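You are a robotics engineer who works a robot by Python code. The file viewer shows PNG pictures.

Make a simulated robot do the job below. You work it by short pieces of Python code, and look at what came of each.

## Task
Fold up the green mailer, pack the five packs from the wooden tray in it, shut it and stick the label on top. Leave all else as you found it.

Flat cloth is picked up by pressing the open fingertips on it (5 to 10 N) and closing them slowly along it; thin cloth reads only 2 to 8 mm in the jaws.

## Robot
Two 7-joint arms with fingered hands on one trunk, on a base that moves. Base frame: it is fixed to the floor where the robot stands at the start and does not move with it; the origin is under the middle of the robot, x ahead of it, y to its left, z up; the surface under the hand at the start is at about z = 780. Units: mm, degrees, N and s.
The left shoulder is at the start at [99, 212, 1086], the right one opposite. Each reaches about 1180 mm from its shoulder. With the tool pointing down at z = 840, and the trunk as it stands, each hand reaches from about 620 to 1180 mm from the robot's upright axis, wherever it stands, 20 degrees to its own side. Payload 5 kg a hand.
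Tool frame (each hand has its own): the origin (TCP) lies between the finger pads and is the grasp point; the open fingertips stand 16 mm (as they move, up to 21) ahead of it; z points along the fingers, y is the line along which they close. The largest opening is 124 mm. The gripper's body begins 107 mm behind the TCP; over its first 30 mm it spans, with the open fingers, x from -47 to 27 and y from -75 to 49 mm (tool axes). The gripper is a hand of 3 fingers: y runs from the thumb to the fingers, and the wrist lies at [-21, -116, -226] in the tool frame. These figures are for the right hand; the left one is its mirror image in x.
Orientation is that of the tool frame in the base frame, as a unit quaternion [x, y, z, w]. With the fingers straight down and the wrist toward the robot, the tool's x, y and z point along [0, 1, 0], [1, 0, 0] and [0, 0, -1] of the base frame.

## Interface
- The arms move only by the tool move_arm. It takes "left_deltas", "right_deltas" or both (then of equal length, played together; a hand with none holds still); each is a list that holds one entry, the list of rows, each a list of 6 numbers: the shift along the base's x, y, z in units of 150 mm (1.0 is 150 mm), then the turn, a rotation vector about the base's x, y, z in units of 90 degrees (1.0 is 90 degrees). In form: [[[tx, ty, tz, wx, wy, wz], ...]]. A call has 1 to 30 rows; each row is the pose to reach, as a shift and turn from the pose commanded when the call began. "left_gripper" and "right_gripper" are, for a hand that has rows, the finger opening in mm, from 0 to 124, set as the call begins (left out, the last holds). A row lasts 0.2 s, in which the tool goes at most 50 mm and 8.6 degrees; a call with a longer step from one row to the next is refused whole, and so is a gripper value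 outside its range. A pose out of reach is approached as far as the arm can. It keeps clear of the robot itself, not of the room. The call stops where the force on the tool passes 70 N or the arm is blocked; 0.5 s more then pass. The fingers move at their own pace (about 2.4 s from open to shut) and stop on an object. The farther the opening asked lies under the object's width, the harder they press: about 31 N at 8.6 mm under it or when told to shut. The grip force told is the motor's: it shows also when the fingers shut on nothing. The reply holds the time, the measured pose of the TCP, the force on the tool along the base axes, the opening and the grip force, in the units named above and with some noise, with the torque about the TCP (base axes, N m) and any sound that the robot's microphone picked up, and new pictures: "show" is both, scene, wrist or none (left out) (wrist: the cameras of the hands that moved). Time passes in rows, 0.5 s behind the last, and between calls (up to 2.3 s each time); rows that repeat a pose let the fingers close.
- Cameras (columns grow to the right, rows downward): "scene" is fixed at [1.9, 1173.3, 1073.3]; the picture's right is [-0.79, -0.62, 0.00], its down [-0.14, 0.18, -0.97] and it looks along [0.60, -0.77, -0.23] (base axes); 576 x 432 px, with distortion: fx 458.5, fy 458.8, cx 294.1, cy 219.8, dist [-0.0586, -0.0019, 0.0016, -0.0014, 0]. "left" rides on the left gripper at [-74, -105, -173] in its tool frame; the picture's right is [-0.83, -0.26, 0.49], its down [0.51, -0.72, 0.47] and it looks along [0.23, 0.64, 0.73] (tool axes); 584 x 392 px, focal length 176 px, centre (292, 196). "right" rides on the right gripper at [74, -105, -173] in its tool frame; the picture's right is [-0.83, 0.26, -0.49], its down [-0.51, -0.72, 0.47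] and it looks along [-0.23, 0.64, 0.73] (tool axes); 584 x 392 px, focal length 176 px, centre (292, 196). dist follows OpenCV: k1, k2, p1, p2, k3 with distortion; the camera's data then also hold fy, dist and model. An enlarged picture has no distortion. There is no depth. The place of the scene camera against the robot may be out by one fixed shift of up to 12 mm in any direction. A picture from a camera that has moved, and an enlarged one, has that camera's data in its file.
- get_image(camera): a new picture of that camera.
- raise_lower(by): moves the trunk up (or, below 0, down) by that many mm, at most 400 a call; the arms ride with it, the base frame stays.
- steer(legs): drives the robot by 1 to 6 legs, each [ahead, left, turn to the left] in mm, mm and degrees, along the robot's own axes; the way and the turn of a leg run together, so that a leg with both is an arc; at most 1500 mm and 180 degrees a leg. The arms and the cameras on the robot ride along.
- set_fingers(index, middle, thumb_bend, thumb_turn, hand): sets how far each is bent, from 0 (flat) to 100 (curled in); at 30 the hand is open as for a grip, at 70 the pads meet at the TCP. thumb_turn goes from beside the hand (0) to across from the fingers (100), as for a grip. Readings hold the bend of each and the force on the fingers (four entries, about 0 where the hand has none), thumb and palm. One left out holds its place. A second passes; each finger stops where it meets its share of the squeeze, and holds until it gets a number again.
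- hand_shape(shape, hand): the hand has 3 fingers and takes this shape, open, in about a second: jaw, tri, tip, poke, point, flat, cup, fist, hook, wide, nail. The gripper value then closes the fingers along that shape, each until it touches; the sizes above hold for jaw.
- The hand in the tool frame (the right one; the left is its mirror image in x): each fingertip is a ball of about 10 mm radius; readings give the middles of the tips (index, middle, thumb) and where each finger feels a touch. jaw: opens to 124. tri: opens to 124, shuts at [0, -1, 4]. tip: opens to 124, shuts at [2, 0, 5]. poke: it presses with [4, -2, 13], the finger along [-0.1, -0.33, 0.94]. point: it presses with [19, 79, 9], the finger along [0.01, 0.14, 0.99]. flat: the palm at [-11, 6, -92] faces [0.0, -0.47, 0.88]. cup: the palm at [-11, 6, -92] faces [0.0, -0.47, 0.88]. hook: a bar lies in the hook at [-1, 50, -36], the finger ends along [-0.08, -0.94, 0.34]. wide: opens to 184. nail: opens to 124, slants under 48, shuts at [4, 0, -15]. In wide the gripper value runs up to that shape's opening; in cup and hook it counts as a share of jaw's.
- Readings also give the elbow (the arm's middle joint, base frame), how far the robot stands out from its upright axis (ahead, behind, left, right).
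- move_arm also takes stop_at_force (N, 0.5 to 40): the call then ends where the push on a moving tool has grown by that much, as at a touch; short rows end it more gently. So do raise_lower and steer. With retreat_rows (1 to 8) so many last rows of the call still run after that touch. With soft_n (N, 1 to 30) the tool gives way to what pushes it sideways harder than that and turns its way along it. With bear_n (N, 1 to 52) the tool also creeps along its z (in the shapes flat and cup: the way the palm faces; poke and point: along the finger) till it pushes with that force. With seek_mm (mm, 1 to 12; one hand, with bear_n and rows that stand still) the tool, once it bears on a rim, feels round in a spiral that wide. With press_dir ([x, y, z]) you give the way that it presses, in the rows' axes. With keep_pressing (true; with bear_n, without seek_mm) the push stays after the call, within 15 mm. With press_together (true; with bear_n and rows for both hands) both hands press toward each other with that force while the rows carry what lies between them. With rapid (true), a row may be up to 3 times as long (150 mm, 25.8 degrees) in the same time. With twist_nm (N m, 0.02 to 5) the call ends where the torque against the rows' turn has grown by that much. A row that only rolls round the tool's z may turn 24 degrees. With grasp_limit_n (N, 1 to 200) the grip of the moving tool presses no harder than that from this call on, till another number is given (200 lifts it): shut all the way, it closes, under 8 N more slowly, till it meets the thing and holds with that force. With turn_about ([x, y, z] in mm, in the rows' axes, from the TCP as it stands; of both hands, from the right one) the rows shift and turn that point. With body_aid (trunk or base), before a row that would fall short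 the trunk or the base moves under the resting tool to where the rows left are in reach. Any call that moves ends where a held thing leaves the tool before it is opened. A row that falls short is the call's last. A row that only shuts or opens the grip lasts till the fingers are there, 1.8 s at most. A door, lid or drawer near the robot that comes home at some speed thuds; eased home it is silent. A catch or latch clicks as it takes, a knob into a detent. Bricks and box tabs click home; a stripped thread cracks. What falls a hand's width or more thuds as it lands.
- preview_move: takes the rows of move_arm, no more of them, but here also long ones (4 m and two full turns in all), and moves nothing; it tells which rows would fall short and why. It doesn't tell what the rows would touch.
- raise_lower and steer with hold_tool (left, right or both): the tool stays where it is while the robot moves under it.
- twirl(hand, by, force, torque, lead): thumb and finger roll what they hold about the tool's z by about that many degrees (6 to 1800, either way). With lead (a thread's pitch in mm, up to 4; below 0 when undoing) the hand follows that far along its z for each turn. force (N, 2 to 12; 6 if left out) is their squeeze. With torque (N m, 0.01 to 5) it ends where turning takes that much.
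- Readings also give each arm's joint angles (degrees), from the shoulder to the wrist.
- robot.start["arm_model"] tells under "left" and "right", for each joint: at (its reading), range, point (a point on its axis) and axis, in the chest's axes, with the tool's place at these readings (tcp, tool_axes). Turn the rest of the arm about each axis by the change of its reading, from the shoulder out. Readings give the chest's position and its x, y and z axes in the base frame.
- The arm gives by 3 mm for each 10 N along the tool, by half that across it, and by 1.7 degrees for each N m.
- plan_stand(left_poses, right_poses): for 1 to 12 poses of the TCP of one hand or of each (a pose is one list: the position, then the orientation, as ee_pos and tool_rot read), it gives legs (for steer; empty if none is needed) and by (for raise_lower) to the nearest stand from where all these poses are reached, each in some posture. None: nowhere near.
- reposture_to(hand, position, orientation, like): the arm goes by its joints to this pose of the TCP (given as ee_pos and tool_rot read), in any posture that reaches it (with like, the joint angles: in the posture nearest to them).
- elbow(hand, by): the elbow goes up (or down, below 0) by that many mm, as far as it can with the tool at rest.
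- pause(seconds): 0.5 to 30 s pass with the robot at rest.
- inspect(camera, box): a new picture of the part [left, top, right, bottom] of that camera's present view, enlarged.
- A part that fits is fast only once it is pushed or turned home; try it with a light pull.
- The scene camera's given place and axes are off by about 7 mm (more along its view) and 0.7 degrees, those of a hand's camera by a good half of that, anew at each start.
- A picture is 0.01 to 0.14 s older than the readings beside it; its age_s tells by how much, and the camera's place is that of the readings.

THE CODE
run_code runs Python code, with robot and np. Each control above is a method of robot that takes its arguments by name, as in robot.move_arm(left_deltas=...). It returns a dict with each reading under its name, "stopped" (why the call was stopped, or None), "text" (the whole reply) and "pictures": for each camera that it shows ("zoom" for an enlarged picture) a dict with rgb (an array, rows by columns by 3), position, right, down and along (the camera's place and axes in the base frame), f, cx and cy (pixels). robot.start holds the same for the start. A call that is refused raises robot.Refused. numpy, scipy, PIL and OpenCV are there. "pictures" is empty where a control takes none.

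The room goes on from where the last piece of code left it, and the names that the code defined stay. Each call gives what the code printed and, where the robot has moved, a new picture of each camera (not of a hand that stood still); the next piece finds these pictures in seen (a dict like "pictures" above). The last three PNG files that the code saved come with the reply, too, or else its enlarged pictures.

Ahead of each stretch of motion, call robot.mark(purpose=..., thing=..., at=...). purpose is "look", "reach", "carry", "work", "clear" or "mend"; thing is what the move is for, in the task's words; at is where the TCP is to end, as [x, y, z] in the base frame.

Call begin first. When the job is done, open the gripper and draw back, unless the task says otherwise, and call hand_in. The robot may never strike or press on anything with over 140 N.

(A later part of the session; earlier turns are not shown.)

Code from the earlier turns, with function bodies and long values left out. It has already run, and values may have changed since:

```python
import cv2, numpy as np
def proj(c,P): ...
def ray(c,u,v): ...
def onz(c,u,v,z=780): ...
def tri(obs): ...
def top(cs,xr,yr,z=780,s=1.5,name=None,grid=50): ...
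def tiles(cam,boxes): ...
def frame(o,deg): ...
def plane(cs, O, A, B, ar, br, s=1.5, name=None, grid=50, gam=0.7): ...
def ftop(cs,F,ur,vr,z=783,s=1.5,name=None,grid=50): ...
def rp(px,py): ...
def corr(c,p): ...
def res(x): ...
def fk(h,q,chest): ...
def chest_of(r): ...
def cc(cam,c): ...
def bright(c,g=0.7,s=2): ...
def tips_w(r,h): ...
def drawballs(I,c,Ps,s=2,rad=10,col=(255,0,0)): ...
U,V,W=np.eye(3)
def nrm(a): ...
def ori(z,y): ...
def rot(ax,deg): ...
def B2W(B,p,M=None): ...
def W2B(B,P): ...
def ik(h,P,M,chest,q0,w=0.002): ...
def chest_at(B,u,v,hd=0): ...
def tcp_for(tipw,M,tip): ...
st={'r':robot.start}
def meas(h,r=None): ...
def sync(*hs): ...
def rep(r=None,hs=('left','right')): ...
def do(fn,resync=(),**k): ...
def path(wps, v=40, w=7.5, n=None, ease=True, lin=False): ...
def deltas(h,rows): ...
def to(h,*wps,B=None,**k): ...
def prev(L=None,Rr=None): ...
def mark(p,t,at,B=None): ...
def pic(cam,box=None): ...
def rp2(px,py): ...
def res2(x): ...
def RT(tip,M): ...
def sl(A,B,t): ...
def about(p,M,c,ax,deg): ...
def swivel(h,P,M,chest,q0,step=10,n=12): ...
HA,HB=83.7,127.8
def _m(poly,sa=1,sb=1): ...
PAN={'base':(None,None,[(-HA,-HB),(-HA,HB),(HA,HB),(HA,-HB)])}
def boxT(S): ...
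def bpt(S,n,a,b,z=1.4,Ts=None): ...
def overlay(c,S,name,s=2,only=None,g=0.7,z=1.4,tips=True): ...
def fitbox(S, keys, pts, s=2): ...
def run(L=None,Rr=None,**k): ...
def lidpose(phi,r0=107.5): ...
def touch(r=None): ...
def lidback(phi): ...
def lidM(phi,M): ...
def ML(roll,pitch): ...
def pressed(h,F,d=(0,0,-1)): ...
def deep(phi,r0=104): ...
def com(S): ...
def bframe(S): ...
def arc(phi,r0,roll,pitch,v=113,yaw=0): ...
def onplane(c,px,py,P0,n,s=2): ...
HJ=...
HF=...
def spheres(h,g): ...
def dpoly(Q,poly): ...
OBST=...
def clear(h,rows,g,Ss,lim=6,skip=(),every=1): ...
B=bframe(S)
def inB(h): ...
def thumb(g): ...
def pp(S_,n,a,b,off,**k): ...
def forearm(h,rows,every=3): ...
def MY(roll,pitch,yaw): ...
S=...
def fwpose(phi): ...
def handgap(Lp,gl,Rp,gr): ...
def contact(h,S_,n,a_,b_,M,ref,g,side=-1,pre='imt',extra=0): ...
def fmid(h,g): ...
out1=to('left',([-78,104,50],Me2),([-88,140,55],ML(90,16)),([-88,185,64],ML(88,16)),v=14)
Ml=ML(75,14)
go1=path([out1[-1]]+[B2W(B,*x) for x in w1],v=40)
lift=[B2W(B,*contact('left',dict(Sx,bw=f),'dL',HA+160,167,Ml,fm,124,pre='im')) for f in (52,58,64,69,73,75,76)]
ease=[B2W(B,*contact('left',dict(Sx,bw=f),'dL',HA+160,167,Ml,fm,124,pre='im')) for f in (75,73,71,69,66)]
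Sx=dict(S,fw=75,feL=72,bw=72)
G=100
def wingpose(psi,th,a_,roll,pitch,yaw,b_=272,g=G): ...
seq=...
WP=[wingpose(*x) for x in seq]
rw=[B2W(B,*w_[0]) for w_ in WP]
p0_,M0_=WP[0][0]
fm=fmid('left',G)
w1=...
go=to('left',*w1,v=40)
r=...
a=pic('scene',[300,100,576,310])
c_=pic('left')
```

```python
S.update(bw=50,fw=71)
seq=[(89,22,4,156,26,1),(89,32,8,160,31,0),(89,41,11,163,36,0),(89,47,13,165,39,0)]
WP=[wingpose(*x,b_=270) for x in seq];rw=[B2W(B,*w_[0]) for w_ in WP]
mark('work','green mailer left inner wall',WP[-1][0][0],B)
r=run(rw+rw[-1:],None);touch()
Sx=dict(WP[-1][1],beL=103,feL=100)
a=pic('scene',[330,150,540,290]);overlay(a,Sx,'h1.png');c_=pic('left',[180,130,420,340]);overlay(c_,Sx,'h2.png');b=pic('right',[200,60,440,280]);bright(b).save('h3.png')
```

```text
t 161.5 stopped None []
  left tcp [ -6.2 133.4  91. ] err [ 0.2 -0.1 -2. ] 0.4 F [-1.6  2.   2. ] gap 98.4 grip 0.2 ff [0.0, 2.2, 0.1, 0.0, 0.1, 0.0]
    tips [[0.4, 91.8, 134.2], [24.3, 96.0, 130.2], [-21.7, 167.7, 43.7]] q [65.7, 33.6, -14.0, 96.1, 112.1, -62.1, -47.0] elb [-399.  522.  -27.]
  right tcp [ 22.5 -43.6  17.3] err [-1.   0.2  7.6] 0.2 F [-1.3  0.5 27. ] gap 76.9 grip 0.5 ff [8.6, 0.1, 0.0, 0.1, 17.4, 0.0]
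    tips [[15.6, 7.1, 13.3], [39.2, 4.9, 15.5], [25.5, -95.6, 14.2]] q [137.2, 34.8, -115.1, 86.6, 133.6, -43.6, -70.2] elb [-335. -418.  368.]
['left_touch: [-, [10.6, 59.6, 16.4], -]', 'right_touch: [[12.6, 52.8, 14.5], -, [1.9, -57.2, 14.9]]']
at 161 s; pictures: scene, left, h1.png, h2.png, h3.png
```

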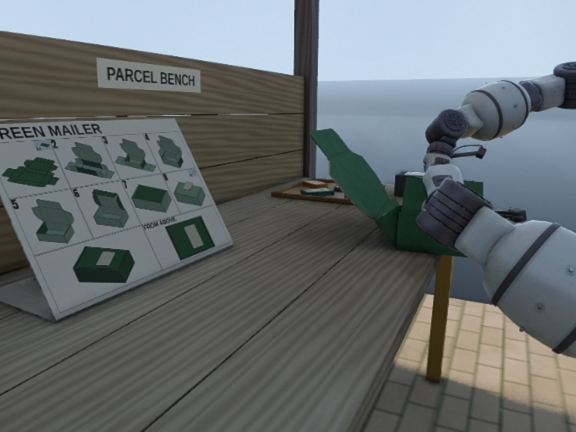

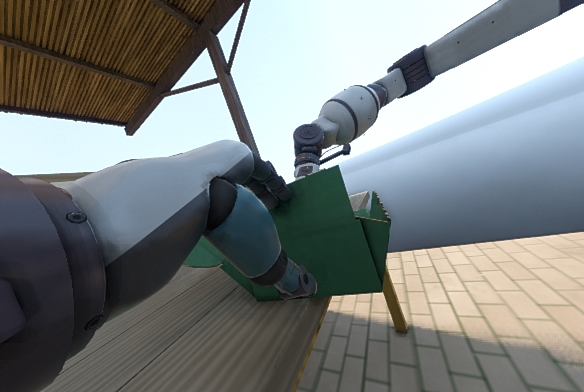

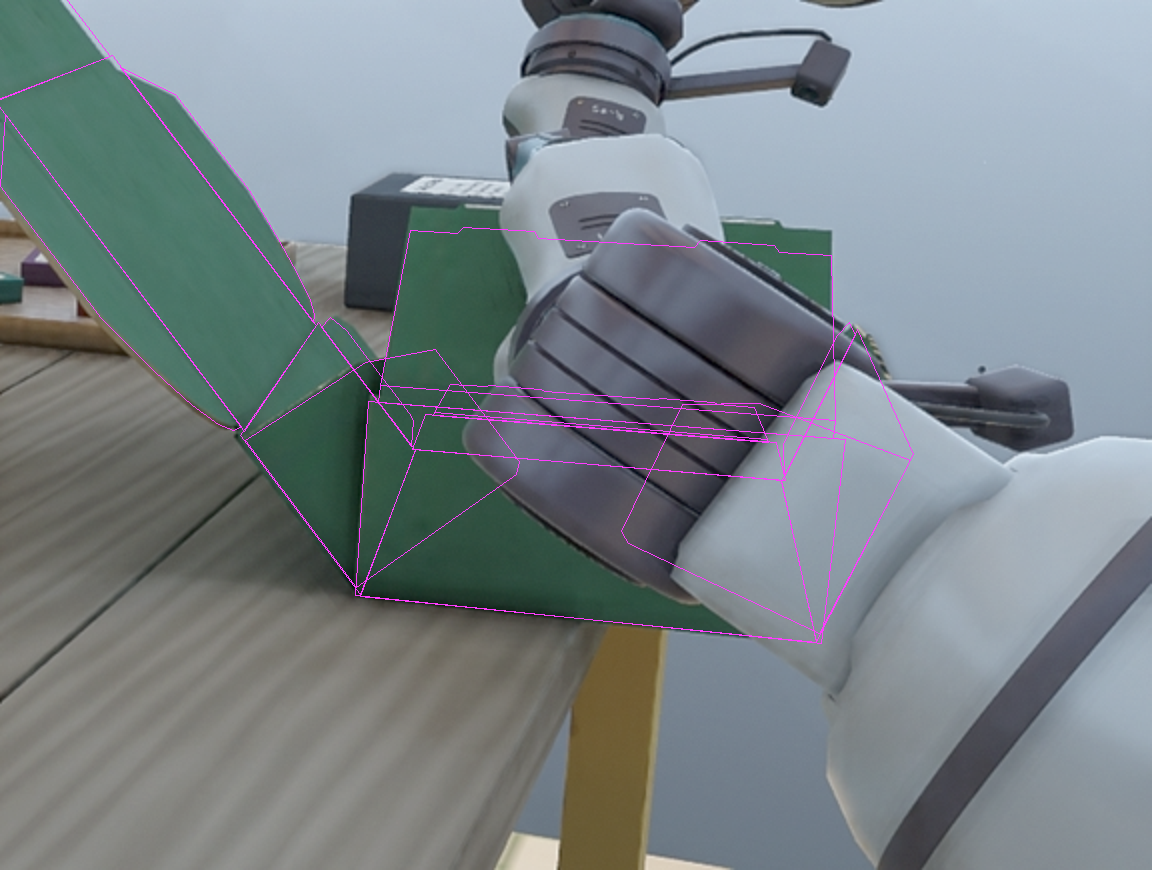

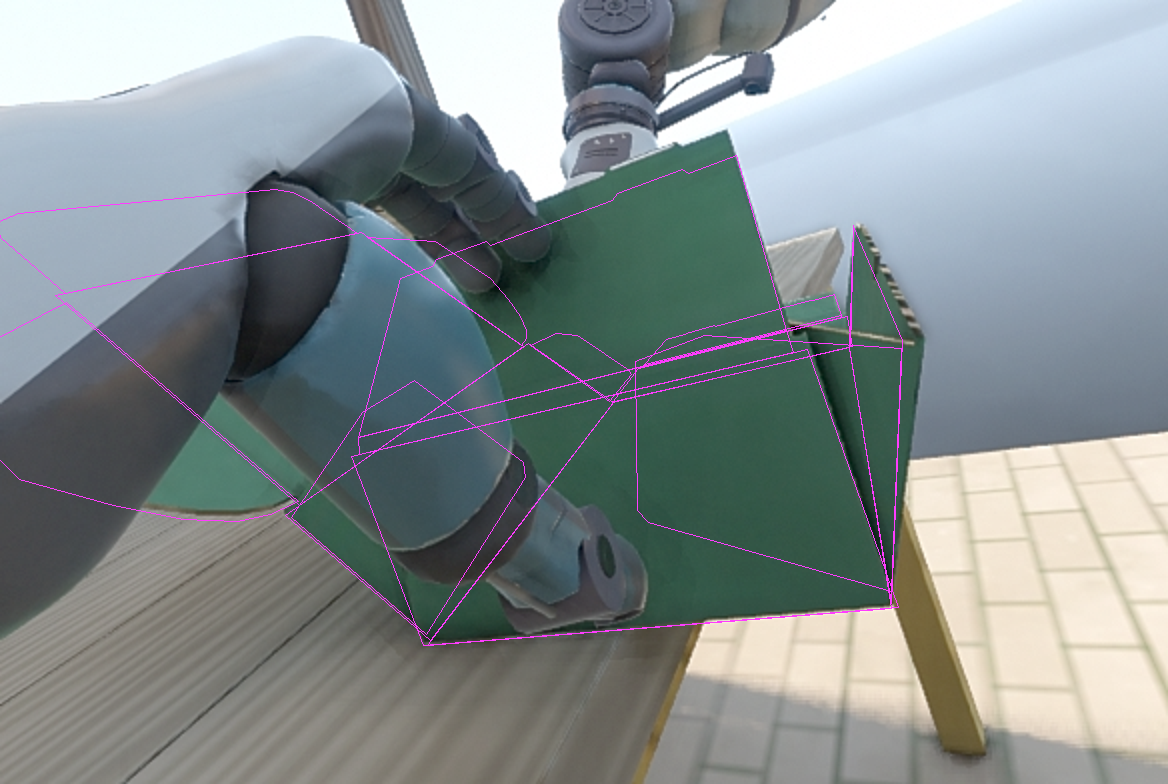

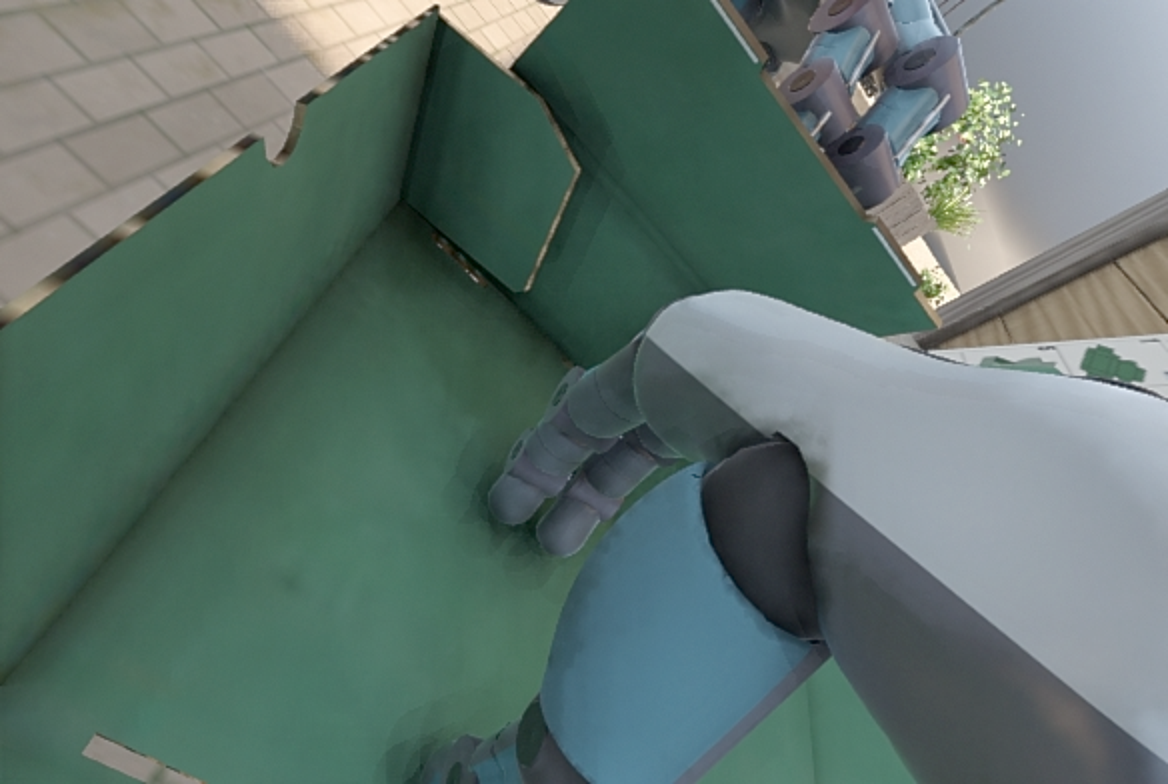

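```python
print(PAN); print(OBST)
cs=pic('scene');cl=pic('left');cr=pic('right')
S1=dict(S,oL=97,sL=14,iL=14)
overlay(cl,S1,'l.png');overlay(cr,S1,'r.png');overlay(cs,S1,'s.png')
rep()
```

```text
{'base': (None, None, [(-83.7, -127.8), (-83.7, 127.8), (83.7, 127.8), (83.7, -127.8)]), 'bw': ('base', ((83.7, 0), (0, -1)), [(83.7, -125.5), (162, -125.5), (162, 125.5), (83.7, 125.5)]), 'beL': ('bw', ((0, 124.5), (1, 0)), [(86.5, 124.5), (86.5, 200), (90, 204.2), (144.3, 204.2), (156.5, 180), (159.5, 124.5)]), 'beR': ('bw', ((0, -124.5), (-1, 0)), [(86.5, -124.5), (86.5, -200), (90, -204.2), (144.3, -204.2), (156.5, -180), (159.5, -124.5)]), 'fw': ('base', ((-83.7, 0), (0, 1)), [(-83.7, -125.5), (-162, -125.5), (-162, 125.5), (-83.7, 125.5)]), 'feL': ('fw', ((0, 124.5), (1, 0)), [(-86.5, 124.5), (-86.5, 200), (-90, 204.2), (-144.3, 204.2), (-156.5, 180), (-159.5, 124.5)]), 'feR': ('fw', ((0, -124.5), (-1, 0)), [(-86.5, -124.5), (-86.5, -200), (-90, -204.2), (-144.3, -204.2), (-156.5, -180), (-159.5, -124.5)]), 'lid': ('bw', ((162, 0), (0, -1)), [(162, -117.4), (327, -117.4), (327, 117.4), (162, 117.4)]), 'tuck': ('lid', ((327, 0), (0, -1)), [(327, -112.5), (380, -112.5), (393.7, -106.7), (399.5, -93), (399.5, 93), (393.7, 106.7), (380, 112.5), (327, 112.5)]), 'dL': ('lid', ((0, 116.5), (1, 0)), [(164, 116.5), (166, 130), (172, 142), (185, 156), (205, 170), (233.2, 185.6), (295.3, 185.6), (320, 116.5)]), 'oL': ('base', ((0, 127.8), (1, 0)), [(-85.4, 127.8), (-85.4, 206.5), (85.4, 206.5), (85.4, 127.8)]), 'sL': ('oL', ((0, 206.5), (1, 0)), [(-81.5, 206.5), (-81.5, 213), (81.5, 213), (81.5, 206.5)]), 'iL': ('sL', ((0, 213), (1, 0)), [(-81.5, 213), (-78.5, 288.7), (-60, 288.7), (-58, 292), (-31, 292), (-29, 288.7), (29, 288.7), (31, 292), (58, 292), (60, 288.7), (78.5, 288.7),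 (81.5, 213)]), 'dR': ('lid', ((0, -116.5), (-1, 0)), [(164, -116.5), (166, -130), (172, -142), (185, -156), (205, -170), (233.2, -185.6), (295.3, -185.6), (320, -116.5)]), 'oR': ('base', ((0, -127.8), (-1, 0)), [(-85.4, -127.8), (-85.4, -206.5), (85.4, -206.5), (85.4, -127.8)]), 'sR': ('oR', ((0, -206.5), (-1, 0)), [(-81.5, -206.5), (-81.5, -213), (81.5, -213), (81.5, -206.5)]), 'iR': ('sR', ((0, -213), (-1, 0)), [(-81.5, -213), (-78.5, -288.7), (-60, -288.7), (-58, -292), (-31, -292), (-29, -288.7), (29, -288.7), (31, -292), (58, -292), (60, -288.7), (78.5, -288.7), (81.5, -213)])}
{'bench': ([-114.5, -900, -35], [520, 1500, 0]), 'disp': ([-45, -560, 0], [120, -425, 90]), 'tray': ([185, -650, 0], [500, -262, 24]), 'card': ([290, 255, 0], [480, 700, 320])}
t 161.5 stopped None []
  left tcp [ -6.2 133.4  91. ] err [ 0.2 -0.1 -2. ] 0.4 F [-1.6  2.   2. ] gap 98.4 grip 0.2 ff [0.0, 2.2, 0.1, 0.0, 0.1, 0.0]
    tips [[0.4, 91.8, 134.2], [24.3, 96.0, 130.2], [-21.7, 167.7, 43.7]] q [65.7, 33.6, -14.0, 96.1, 112.1, -62.1, -47.0] elb [-399.  522.  -27.]
  right tcp [ 22.5 -43.6  17.3] err [-1.   0.2  7.6] 0.2 F [-1.3  0.5 27. ] gap 76.9 grip 0.5 ff [8.6, 0.1, 0.0, 0.1, 17.4, 0.0]
    tips [[15.6, 7.1, 13.3], [39.2, 4.9, 15.5], [25.5, -95.6, 14.2]] q [137.2, 34.8, -115.1, 86.6, 133.6, -43.6, -70.2] elb [-335. -418.  368.]
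at 161 s; pictures: l.png, r.png, s.png
```

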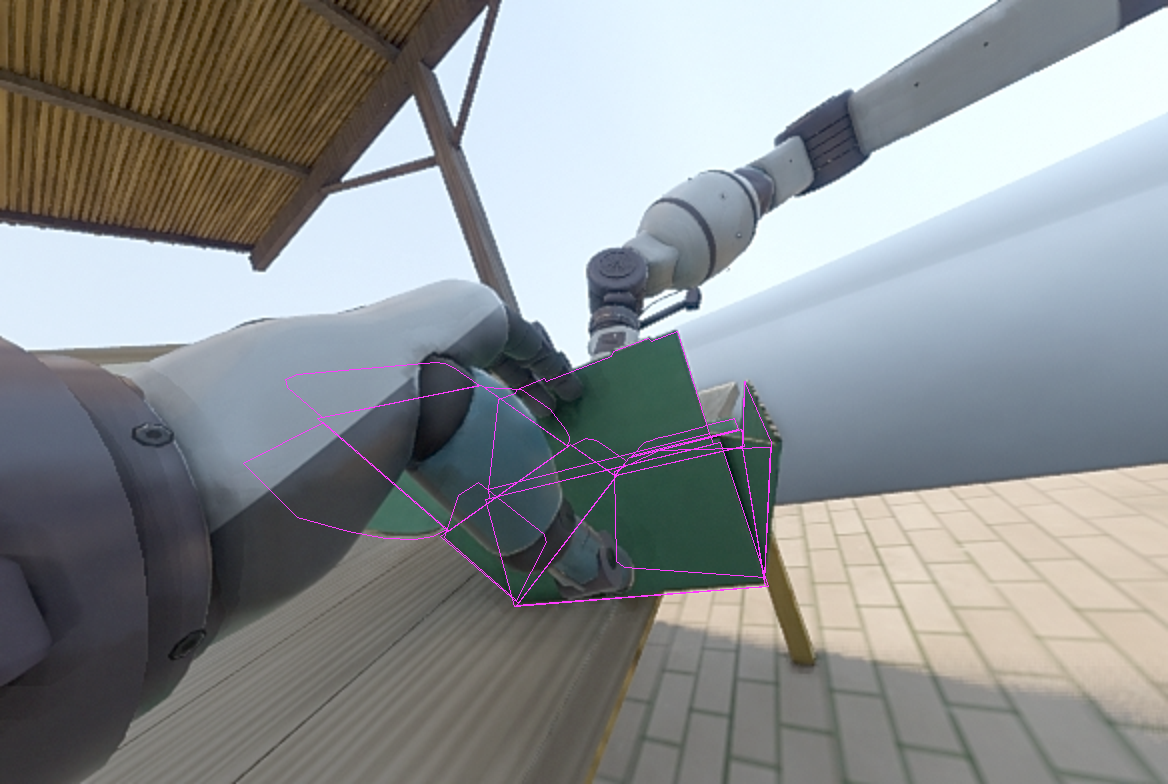

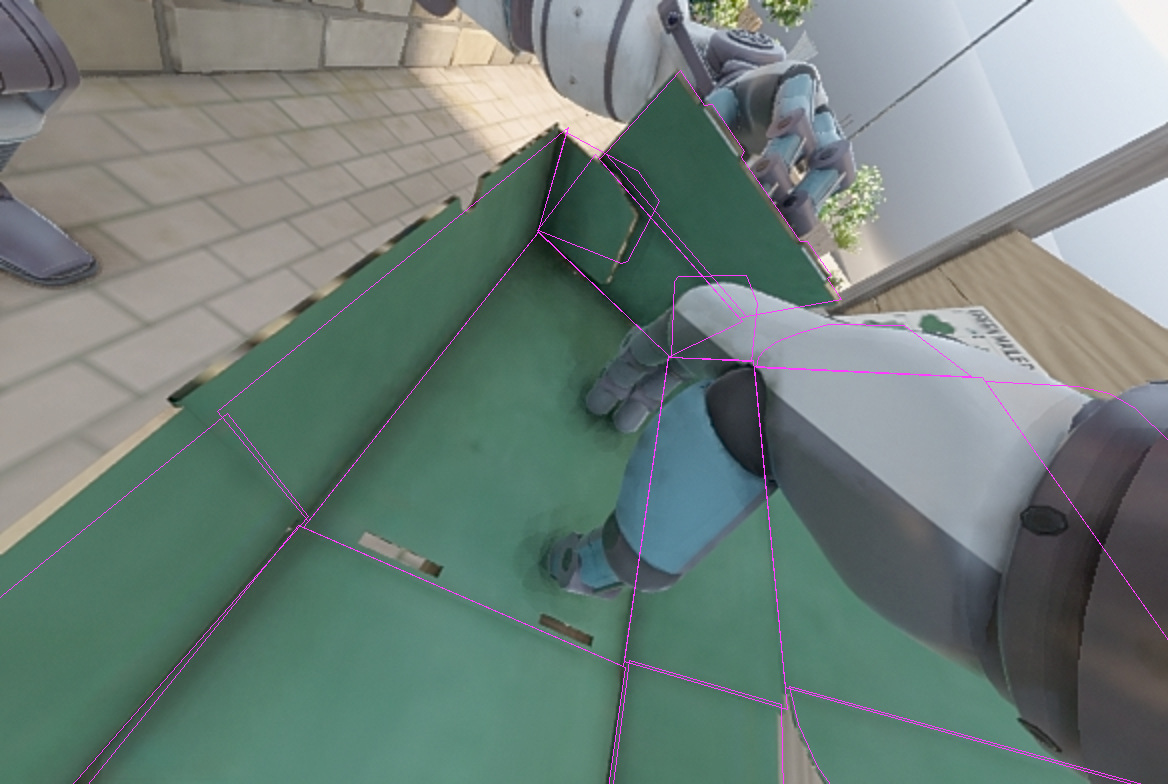

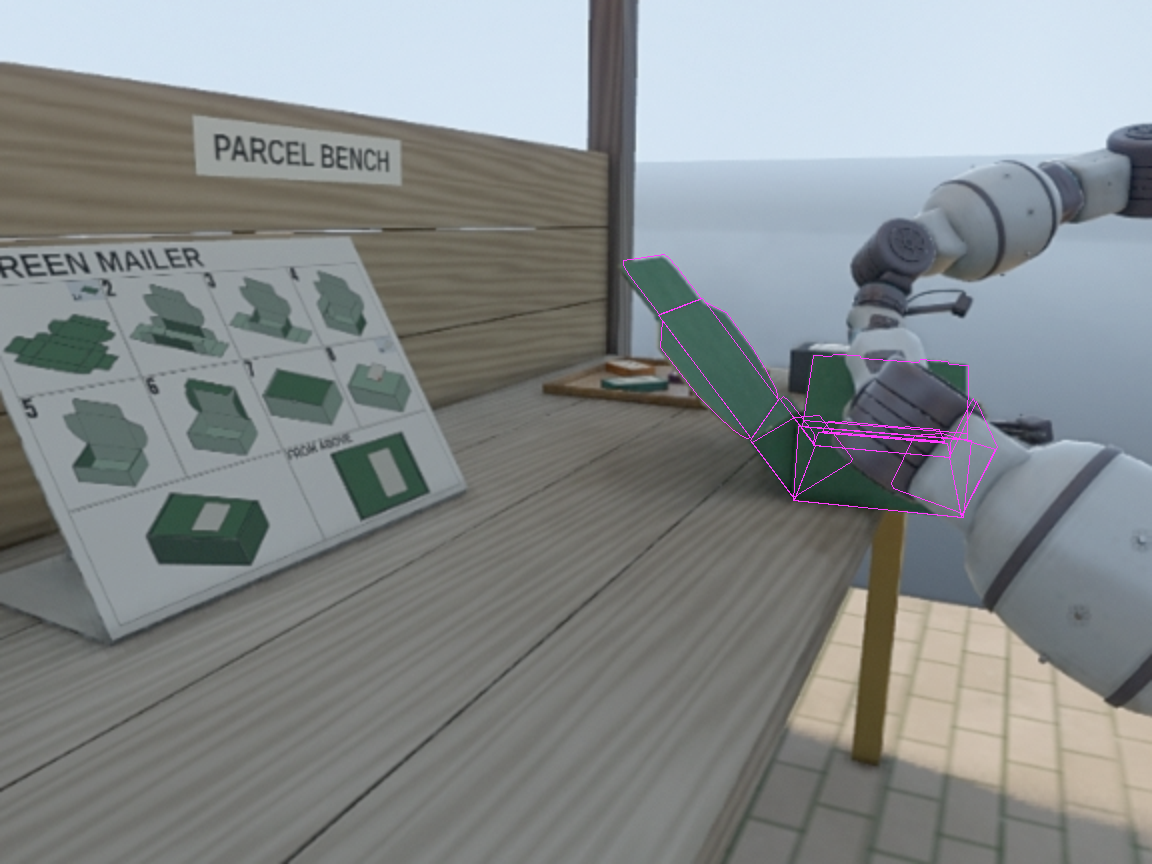

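```python
S1=fitbox(dict(S1),['fw'],[(cr,'fw',-162,-125.5,175,402),(cr,'fw',-162,125.5,558,126)])
S.update(fw=S1['fw'])
print(robot.start['arm_model']['left'])
wp=[];Sl=[]
for psi,th,a_,roll,pitch,yaw,b_,g in [(97,40,20,170,46,0,268,100),(97,55,15,175,54,0,266,100),(91,90,12,180,70,0,268,80),(91,135,10,180,85,0,262,50),(91,165,10,180,90,0,258,25)]:
    (p,M),S_=wingpose(psi,th,a_,roll,pitch,yaw,b_,g);wp.append((p,M));Sl.append(S_)
    print(p.round(),(p+M@fmid('left',g)).round(),(p+M@thumb(g)).round())
    clear('left',[B2W(B,p,M)],g,S_)
L=to('left',*wp,v=12,w=5)
print(len(L));prev(L);forearm('left',L,2)
```

```text
{'fw': np.float64(65.6)} res mm [ 1.6 -1.7 -0.  -2.8]
{'at': [18.74, 63.18, 53.4, 118.84, 74.76, -93.87, 6.53], 'range': [[-66.0, 170.0], [-23.0, 147.0], [-147.0, 147.0], [2.0, 144.0], [-164.0, 164.0], [-115.0, 115.0], [-172.0, 172.0]], 'point': [[20.0, 127.9, 0.0], [20.0, 211.7, 0.0], [40.8, 339.8, -61.3], [101.4, 651.7, -173.2], [143.2, 670.0, -34.7], [210.2, 636.1, 256.0], [262.8, 636.1, 240.1]], 'axis': [[0.0, -1.0, 0.0], [0.947, 0.0, 0.3213], [-0.145, -0.8924, 0.4273], [0.9312, -0.269, -0.2459], [-0.223, 0.1131, -0.9682], [-0.0334, -0.9936, -0.1083], [-0.957, 0.0005, 0.2902]], 'slides': [False, False, False, False, False, False, False], 'tcp': [436.7, 614.6, 142.2], 'tool_axes': [[0.0004, 1.0, -0.0004], [0.8077, -0.0001, 0.5896], [0.5896, -0.0006, -0.8077]]}
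[  6. 128.  94.] [ 20.  83. 131.] [ -5. 169.  51.]
0 [-107.  125.   94.] iL:mT+0o
[  6. 124.  89.] [ 15.  73. 120.] [  1. 171.  51.]
0 [-106.  121.   89.] iL:mT-0o
[  8. 115.  83.] [12. 67. 95.] [  8. 161.  63.]
0 [-103.  113.   83.] iL:mT-0o
[  6. 113.  57.] [10. 78. 55.] [  6. 148.  51.]
0 [-105.  110.   57.] iL:iT+0o
[  6. 120.  45.] [10. 97. 40.] [  6. 142.  42.]
0 [-105.  117.   45.] oL:tT+4o iL:mT-0o
13
every row is in reach
left fingertips at the last pose, as now bent (base frame): [[352.0, 229.0, 817.0], [375.0, 237.0, 817.0], [318.0, 344.0, 820.0]]
  forearm 0 105 0.0 [68, 34, -15, 95, 112, -64, -47] [-547, 471, -19]
  forearm 2 113 0.0 [73, 35, -19, 93, 108, -69, -49] [-520, 474, 6]
  forearm 4 122 0.0 [78, 35, -24, 93, 104, -73, -49] [-499, 477, 29]
  forearm 6 133 0.0 [83, 35, -28, 92, 99, -77, -47] [-475, 475, 54]
  forearm 8 142 0.0 [87, 35, -33, 92, 94, -81, -44] [-457, 472, 75]
  forearm 10 146 0.0 [90, 35, -38, 92, 89, -85, -41] [-442, 466, 90]
  forearm 12 147 0.0 [92, 35, -41, 92, 85, -87, -39] [-436, 464, 98]
at 161 s; pictures: scene
```

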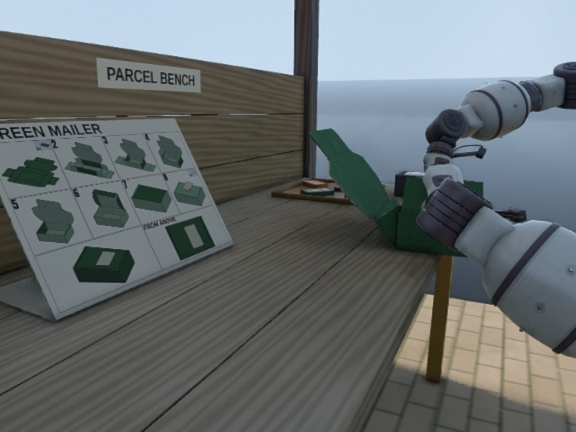

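```python
(p0,M0),_=wingpose(97,40,15,170,46,20*0,266,100)
(p1,M1),S2=wingpose(97,55,12,176,53,0,265,100)
L=to('left',(p0,M0),(p1,M1),v=7,w=3.5)
print(len(L),p1.round(),inB('left')[0].round())
mark('work','left inner wall of the green mailer',p1)
r=run(L,None)
touch()
cs=pic('scene');cl=pic('left');cr=pic('right')
overlay(cl,S2,'l.png');overlay(cr,S2,'r.png');overlay(cs,S2,'s.png')
```

```text
7 [  4. 125.  88.] [ -6. 134.  93.]
t 163.3 stopped None []
  left tcp [  4.7 123.4  85.4] err [ 0.8 -1.2 -2.2] 0.9 F [1.1 1.7 4.1] gap 98.4 grip 0.1 ff [0.0, 3.4, 0.0, 0.0, 0.0, 0.0]
    tips [[-0.2, 72.6, 117.6], [25.0, 74.2, 117.1], [0.5, 169.5, 46.4]] q [74.9, 34.6, -21.1, 92.8, 106.2, -71.0, -51.3] elb [-351.  521.   14.]
  right tcp [ 22.5 -43.7  17.3] err [-1.   0.1  7.6] 0.2 F [-1.2  0.3 25.6] gap 76.9 grip 0.5 ff [8.7, 0.0, 0.0, 0.0, 17.1, 0.0]
    tips [[15.5, 7.0, 13.3], [39.2, 4.8, 15.5], [25.4, -95.7, 14.2]] q [137.2, 34.8, -115.1, 86.6, 133.6, -43.6, -70.2] elb [-335. -418.  368.]
['left_touch: [-, [9.9, 61.1, 15.5], -]', 'right_touch: [[13.1, 52.8, 14.8], -, [1.8, -57.8, 15.4]]']
at 163 s; pictures: scene, left, l.png, r.png, s.png
```

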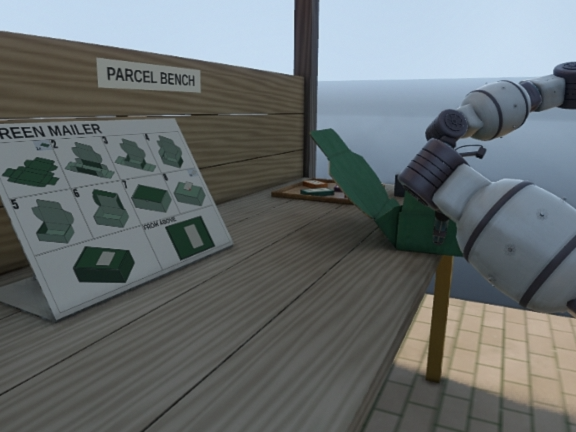

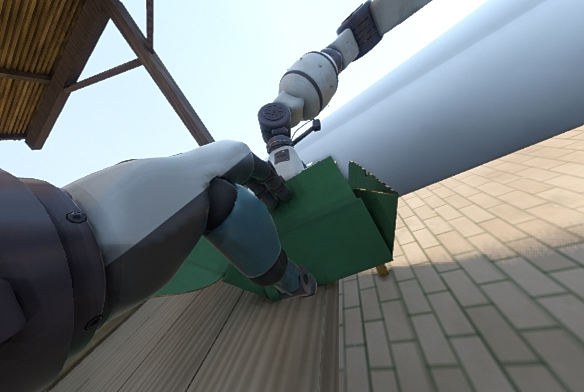

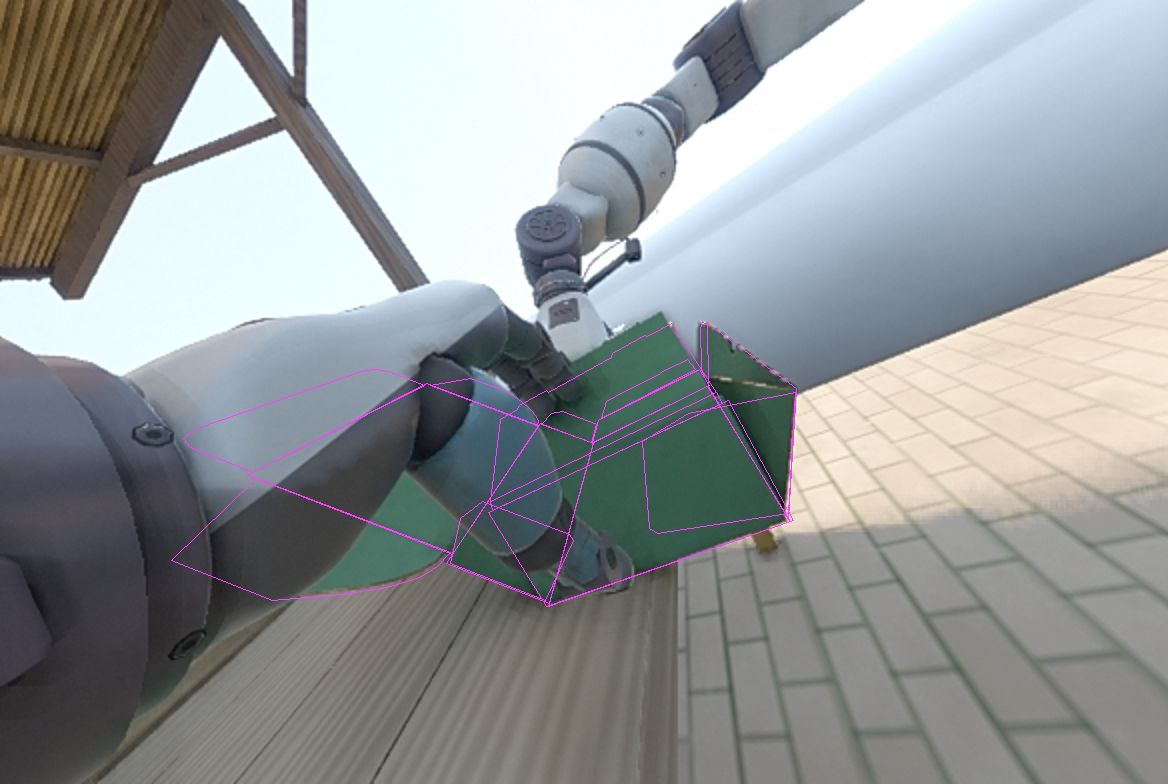

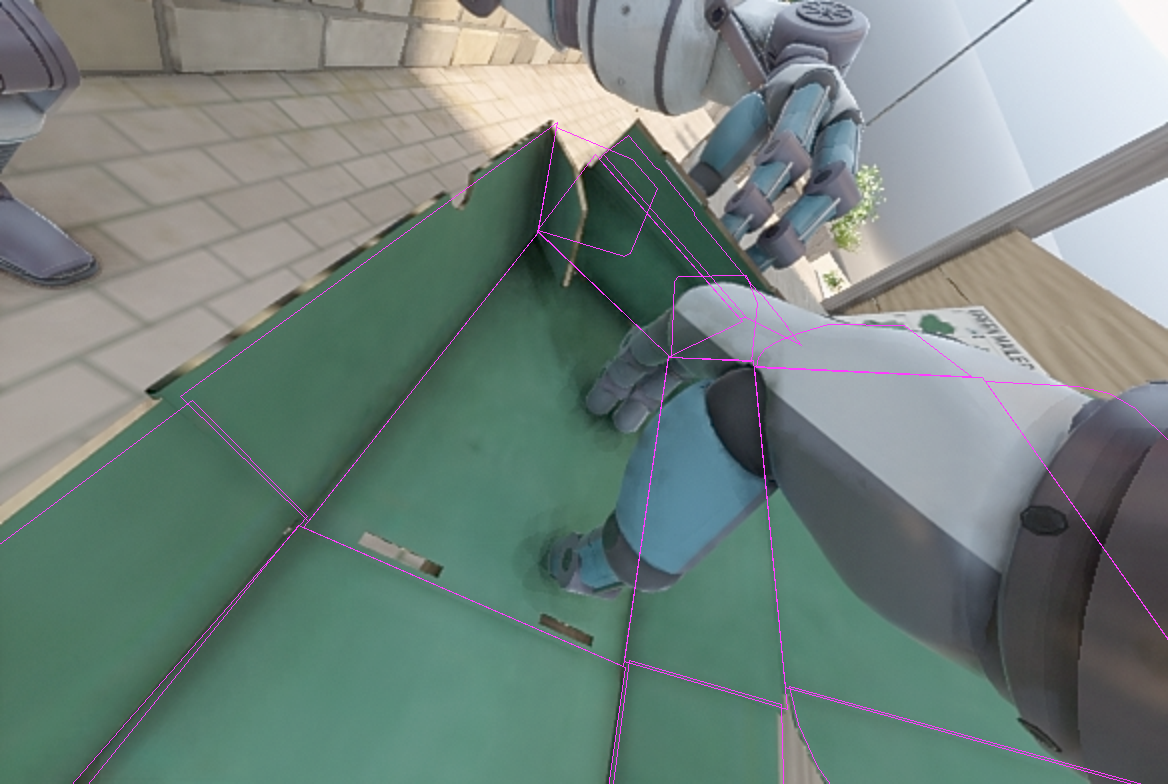

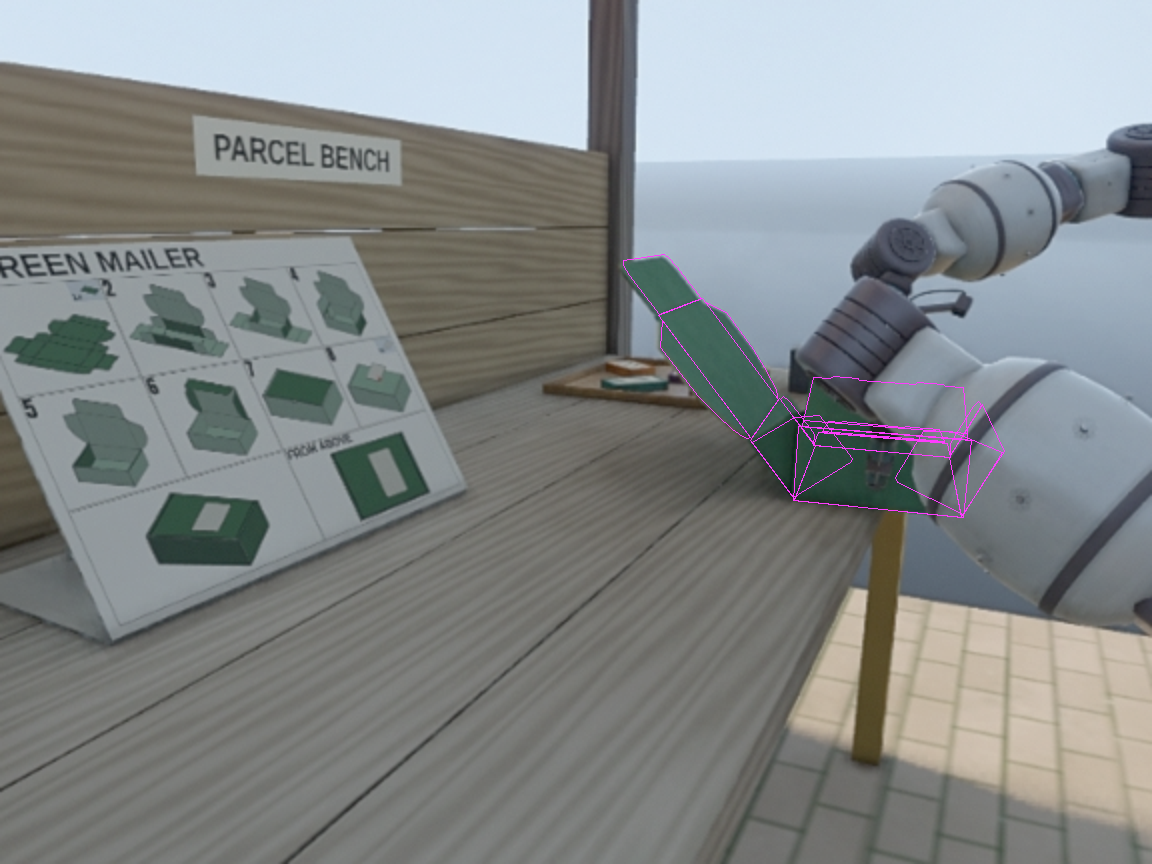

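```python
zr=pic('right',[230,40,420,170]);zl=pic('left',[280,140,420,290])
bright(zr,0.6,1.5).save('zr.png');bright(zl,0.6,1.5).save('zl.png')
print(zr['rgb'].shape,zl['rgb'].shape)
S3=fitbox(dict(S2,feL=115),['oL','sL','iL','fw','feL'],[(cr,'iL',-78.5,288.7,638,120),(cr,'oL',-85.4,206.5,582,168),(cl,'iL',-78.5,288.7,663,312),(cr,'fw',-162,-125.5,150,390),(cr,'fw',-162,125.5,552,121),(cr,'feL',-90,204.2,567,286),(cl,'fw',-162,125.5,796,388)])
overlay(cr,S3,'r.png')
```

```text
(392, 584, 3) (392, 584, 3)
{'oL': np.float64(111.4), 'sL': np.float64(3.9), 'iL': np.float64(24.5), 'fw': np.float64(62.9), 'feL': np.float64(146.0)} res mm [ 1.2  0.9  1.4  1.1  1.  -0.5  3.9  0.   0.6 -0.4  0.   0.9  5.2  0.2]
at 163 s; pictures: zr.png, zl.png, r.png
```

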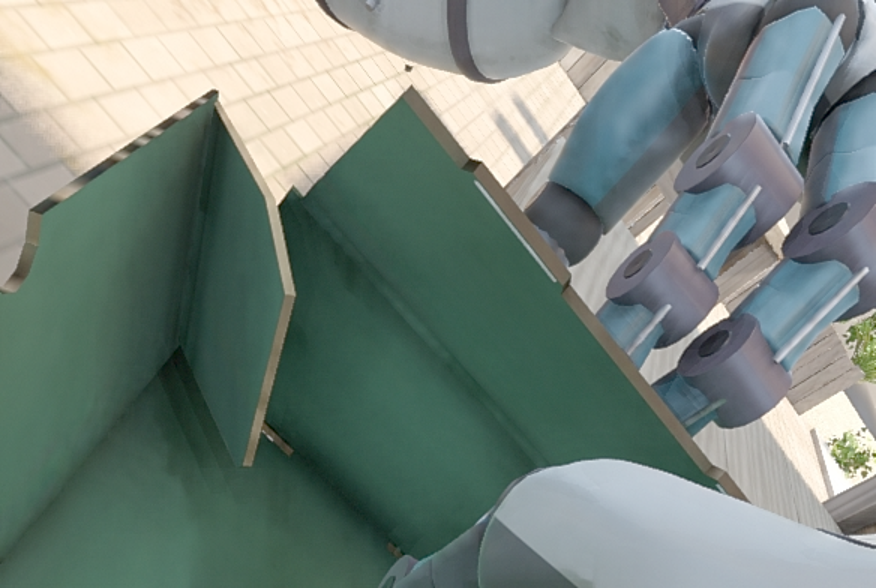

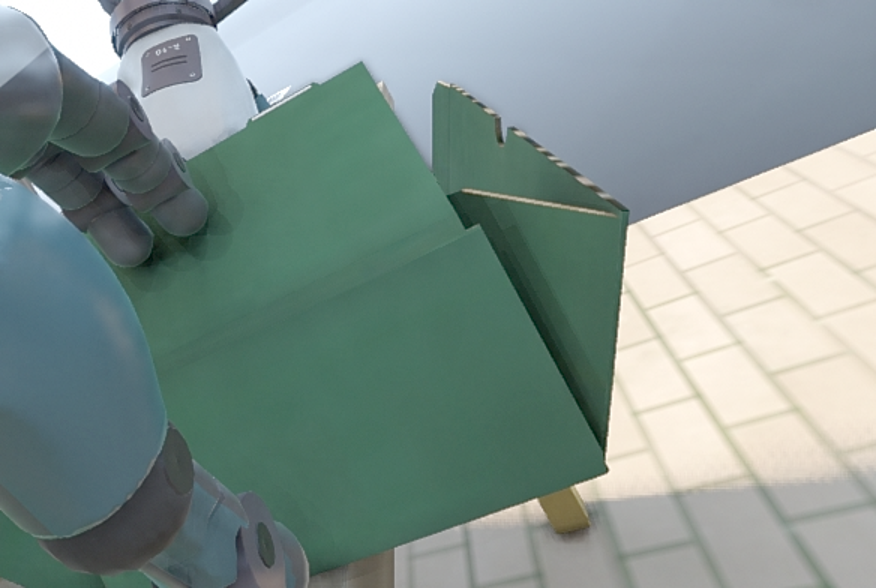

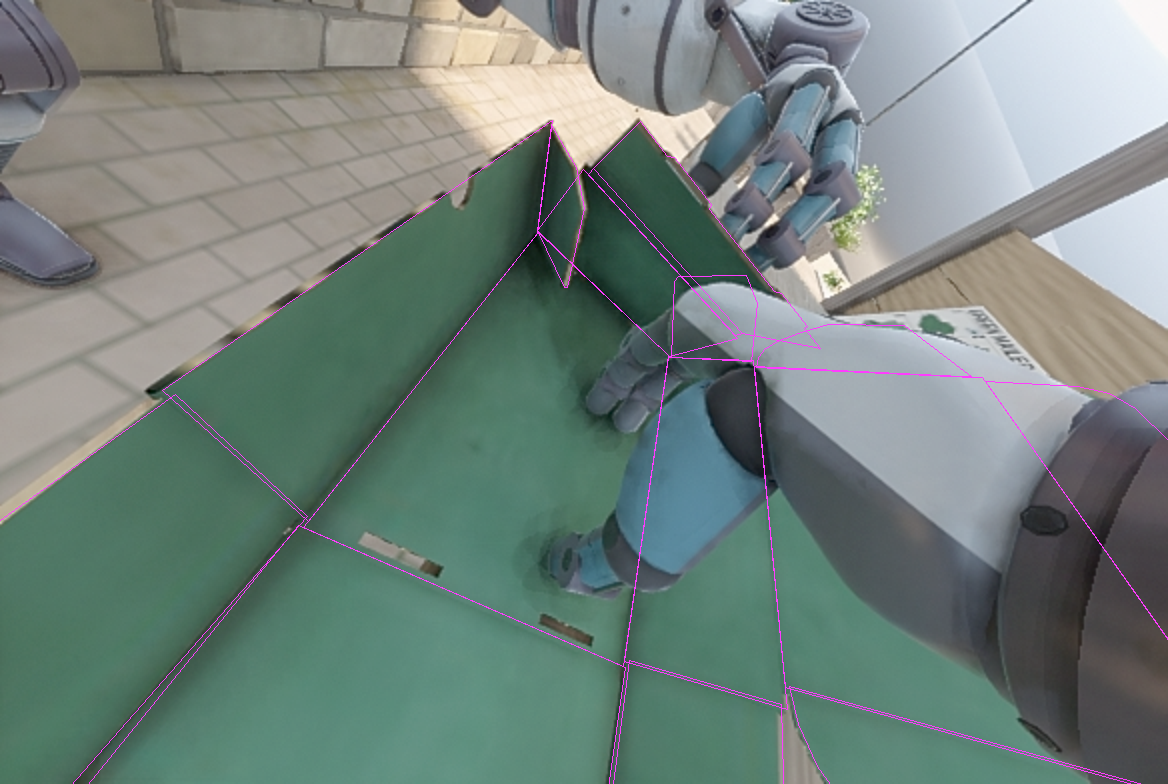

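```python
S=dict(S3,beL=135)
print({k:(np.round(a).tolist(),np.round(b).tolist(),r) for k,(a,b,r) in HJ.items()});print(HF)
print([l for l in st['r']['text'].split('\n') if 'bend' in l or 'tips' in l])
def MG(p,roll=0,yaw=0):
    z=np.array([0,np.cos(np.radians(p)),-np.sin(np.radians(p))]);return rot(W,yaw+1e-9)@rot(z,roll+1e-9)@ori(z,U)
pR,MR=inB('right')
Mm=MG(18)
wp=[(np.array([22,-48,40.]),MR),(np.array([15,-110,80.]),sl(MR,Mm,0.35)),(np.array([10,-190,75.]),sl(MR,Mm,0.7)),(np.array([10,-232,45.]),Mm)]
Rr=to('right',*wp,v=30,w=8)
print(len(Rr));prev(None,Rr);forearm('right',Rr,2);clear('right',Rr,100,S,lim=15)
```

```text
{'iM': ([16, 38, -92], [16, 38, -92], 14), 'iP': ([14, 64, -44], [14, 49, -37], 13), 'iD': ([11, 70, -15], [11, 40, -8], 12), 'iT': ([8.0, 71.0, 4.0], [8, 28, 5], 10), 'mM': ([-20, 42, -100], [-20, 42, -100], 14), 'mP': ([-20, 77, -50], [-20, 60, -40], 13), 'mD': ([-18, 79, -15], [-18, 45, -7], 12), 'mT': ([-16.0, 72.0, 5.0], [-16.0, 28.0, 5.0], 10), 'tB': ([0, -42, -118], [0, -42, -118], 20), 'tM': ([0, -56, -65], [0, -51, -60], 16), 'tI': ([0, -67, -24], [0, -40, -17], 13), 'tT': ([0, -72, 2], [0.0, -28.0, 4.0], 10)}
{'palm1': ((10, 25, -95), 20), 'palm2': ((-15, 25, -98), 22), 'palm3': ((0, -5, -122), 28), 'palm4': ((-5, -40, -138), 30), 'flange': ((-21, -72, -165), 42), 'wrist': ((-21, -116, -226), 52), 'cam': ((74, -105, -173), 22), 'stalk': ((35, -95, -172), 10)}
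['left_bend: [38.0, 37.0, 38.0, 98.0]', 'left_fingertips: [[-9.3, 59.4, 5.3], [15.9, 59.7, 5.0], [0.3, -60.4, 2.9]]', 'right_bend: [44.0, 45.0, 46.0, 100.0]', 'right_fingertips: [[7.9, 50.6, 3.7], [-15.8, 48.5, 5.6], [-2.7, -52.0, 2.6]]']
17
every row is in reach
right fingertips at the last pose, as now bent (base frame): [[510.0, -20.0, 826.0], [511.0, -26.0, 803.0], [415.0, -58.0, 816.0]]
  forearm 0 196 0.0 [138, 35, -115, 87, 133, -44, -70] [-382, -458, 374]
  forearm 2 206 0.0 [138, 38, -113, 86, 140, -46, -65] [-394, -477, 375]
  forearm 4 180 0.0 [136, 41, -111, 84, 147, -48, -60] [-411, -503, 359]
  forearm 6 143 0.0 [134, 45, -109, 82, 154, -48, -55] [-429, -528, 341]
  forearm 8 92 0.0 [131, 49, -108, 82, 160, -47, -50] [-450, -552, 321]
  forearm 10 52 0.0 [126, 53, -104, 82, 164, -45, -42] [-475, -575, 294]
  forearm 12 35 0.0 [118, 57, -96, 83, 164, -42, -32] [-502, -595, 260]
  forearm 14 35 0.0 [109, 60, -87, 85, 164, -37, -22] [-530, -608, 227]
  forearm 16 48 0.0 [102, 62, -82, 86, 164, -32, -14] [-550, -616, 204]
0 [-69. -45.  24.] bench:iT+9 base:iT+6i
1 [-70. -51.  46.] 
2 [-70. -60.  58.] 
3 [-70. -72.  68.] 
4 [-70. -85.  75.] 
5 [-69. -99.  79.] 
6 [ -69. -113.   80.] 
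7 [ -68. -128.   80.] 
8 [ -67. -145.   79.] 
9 [ -66. -161.   78.] 
10 [ -65. -177.   77.] 
11 [ -64. -190.   75.] 
12 [ -63. -201.   72.] 
13 [ -62. -211.   66.] 
14 [ -61. -221.   58.] 
15 [ -60. -228.   50.] 
16 [ -59. -232.   45.]
at 163 s; pictures: scene
```

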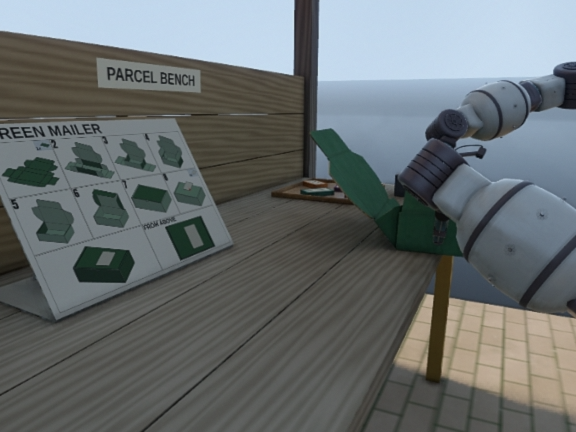

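```python
wp=[(np.array([21,-52,42.]),MR),(np.array([15,-115,80.]),sl(MR,Mm,0.35)),(np.array([10,-190,75.]),sl(MR,Mm,0.7)),(np.array([10,-226,50.]),Mm)]
Rr=to('right',*wp,v=30,w=8)
mark('reach','front and back wall of the green mailer',wp[-1][0])
r=run(None,Rr,rg=124)
if not r['stopped']:
    r=do(robot.set_fingers,index=0,middle=0,thumb_bend=0,thumb_turn=100,hand='right');rep(r)
    print([l for l in st['r']['text'].split('\n') if 'bend' in l or 'tips' in l])
cs=pic('scene');cl=pic('left');cr=pic('right')
overlay(cl,S,'l.png');overlay(cr,S,'r.png');overlay(cs,S,'s.png')
```

```text
t 167.1 stopped None []
  left tcp [  6.3 122.4  83.8] err [ 2.5 -2.2 -3.8] 0.6 F [0.5 0.2 1.8] gap 98.0 grip 0.1 ff [0.1, 2.1, 0.0, 0.1, 0.0, 0.1]
    tips [[1.5, 71.4, 115.7], [26.6, 73.0, 115.2], [2.1, 168.6, 45.1]] q [75.0, 34.7, -21.2, 93.0, 106.1, -71.2, -51.1] elb [-352.  523.   13.]
  right tcp [   8.6 -228.1   44.2] err [-1.4 -2.1 -5.8] 1.1 F [ 0.5 -0.4  1.6] gap 115.8 grip 0.0 ff [0.1, 0.0, 0.0, 0.1, 0.0, 0.0]
    tips [[79.5, -222.7, 52.1], [80.7, -228.6, 27.7], [-62.7, -225.0, 43.5]] q [84.1, 58.8, -55.9, 87.8, 142.1, -35.1, 1.1] elb [-540. -541.  136.]
t 168.3 stopped None []
  left tcp [  6.5 122.5  84. ] err [ 2.6 -2.1 -3.6] 0.6 F [-0.3  1.   1.9] gap 98.1 grip 0.0 ff [0.0, 2.3, 0.0, 0.0, 0.0, 0.0]
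    tips [[1.5, 71.6, 115.9], [26.0, 73.4, 115.3], [2.5, 168.8, 45.2]] q [75.0, 34.7, -21.2, 93.0, 106.1, -71.2, -51.1] elb [-352.  523.   13.]
  right tcp [   8.8 -227.8   44.2] err [-1.2 -1.8 -5.8] 1.1 F [ 0.4 -0.   1.6] gap 162.4 grip 0.0 ff [0.0, 0.0, 0.0, 0.0, 0.1, 0.1]
    tips [[95.8, -228.1, 58.1], [106.8, -235.7, 31.9], [-81.0, -229.6, 48.1]] q [84.1, 58.7, -56.0, 87.7, 142.1, -35.1, 0.9] elb [-540. -540.  136.]
['left_bend: [38.0, 38.0, 38.0, 98.0]', 'left_fingertips: [[-9.3, 59.4, 5.3], [15.3, 59.3, 5.0], [0.3, -60.4, 2.9]]', 'right_bend: [22.0, 18.0, 15.0, 95.0]', 'right_fingertips: [[12.7, 87.1, -3.1], [-14.7, 97.9, -2.3], [3.7, -89.8, -4.3]]']
at 168 s; pictures: scene, right, l.png, r.png, s.png
```

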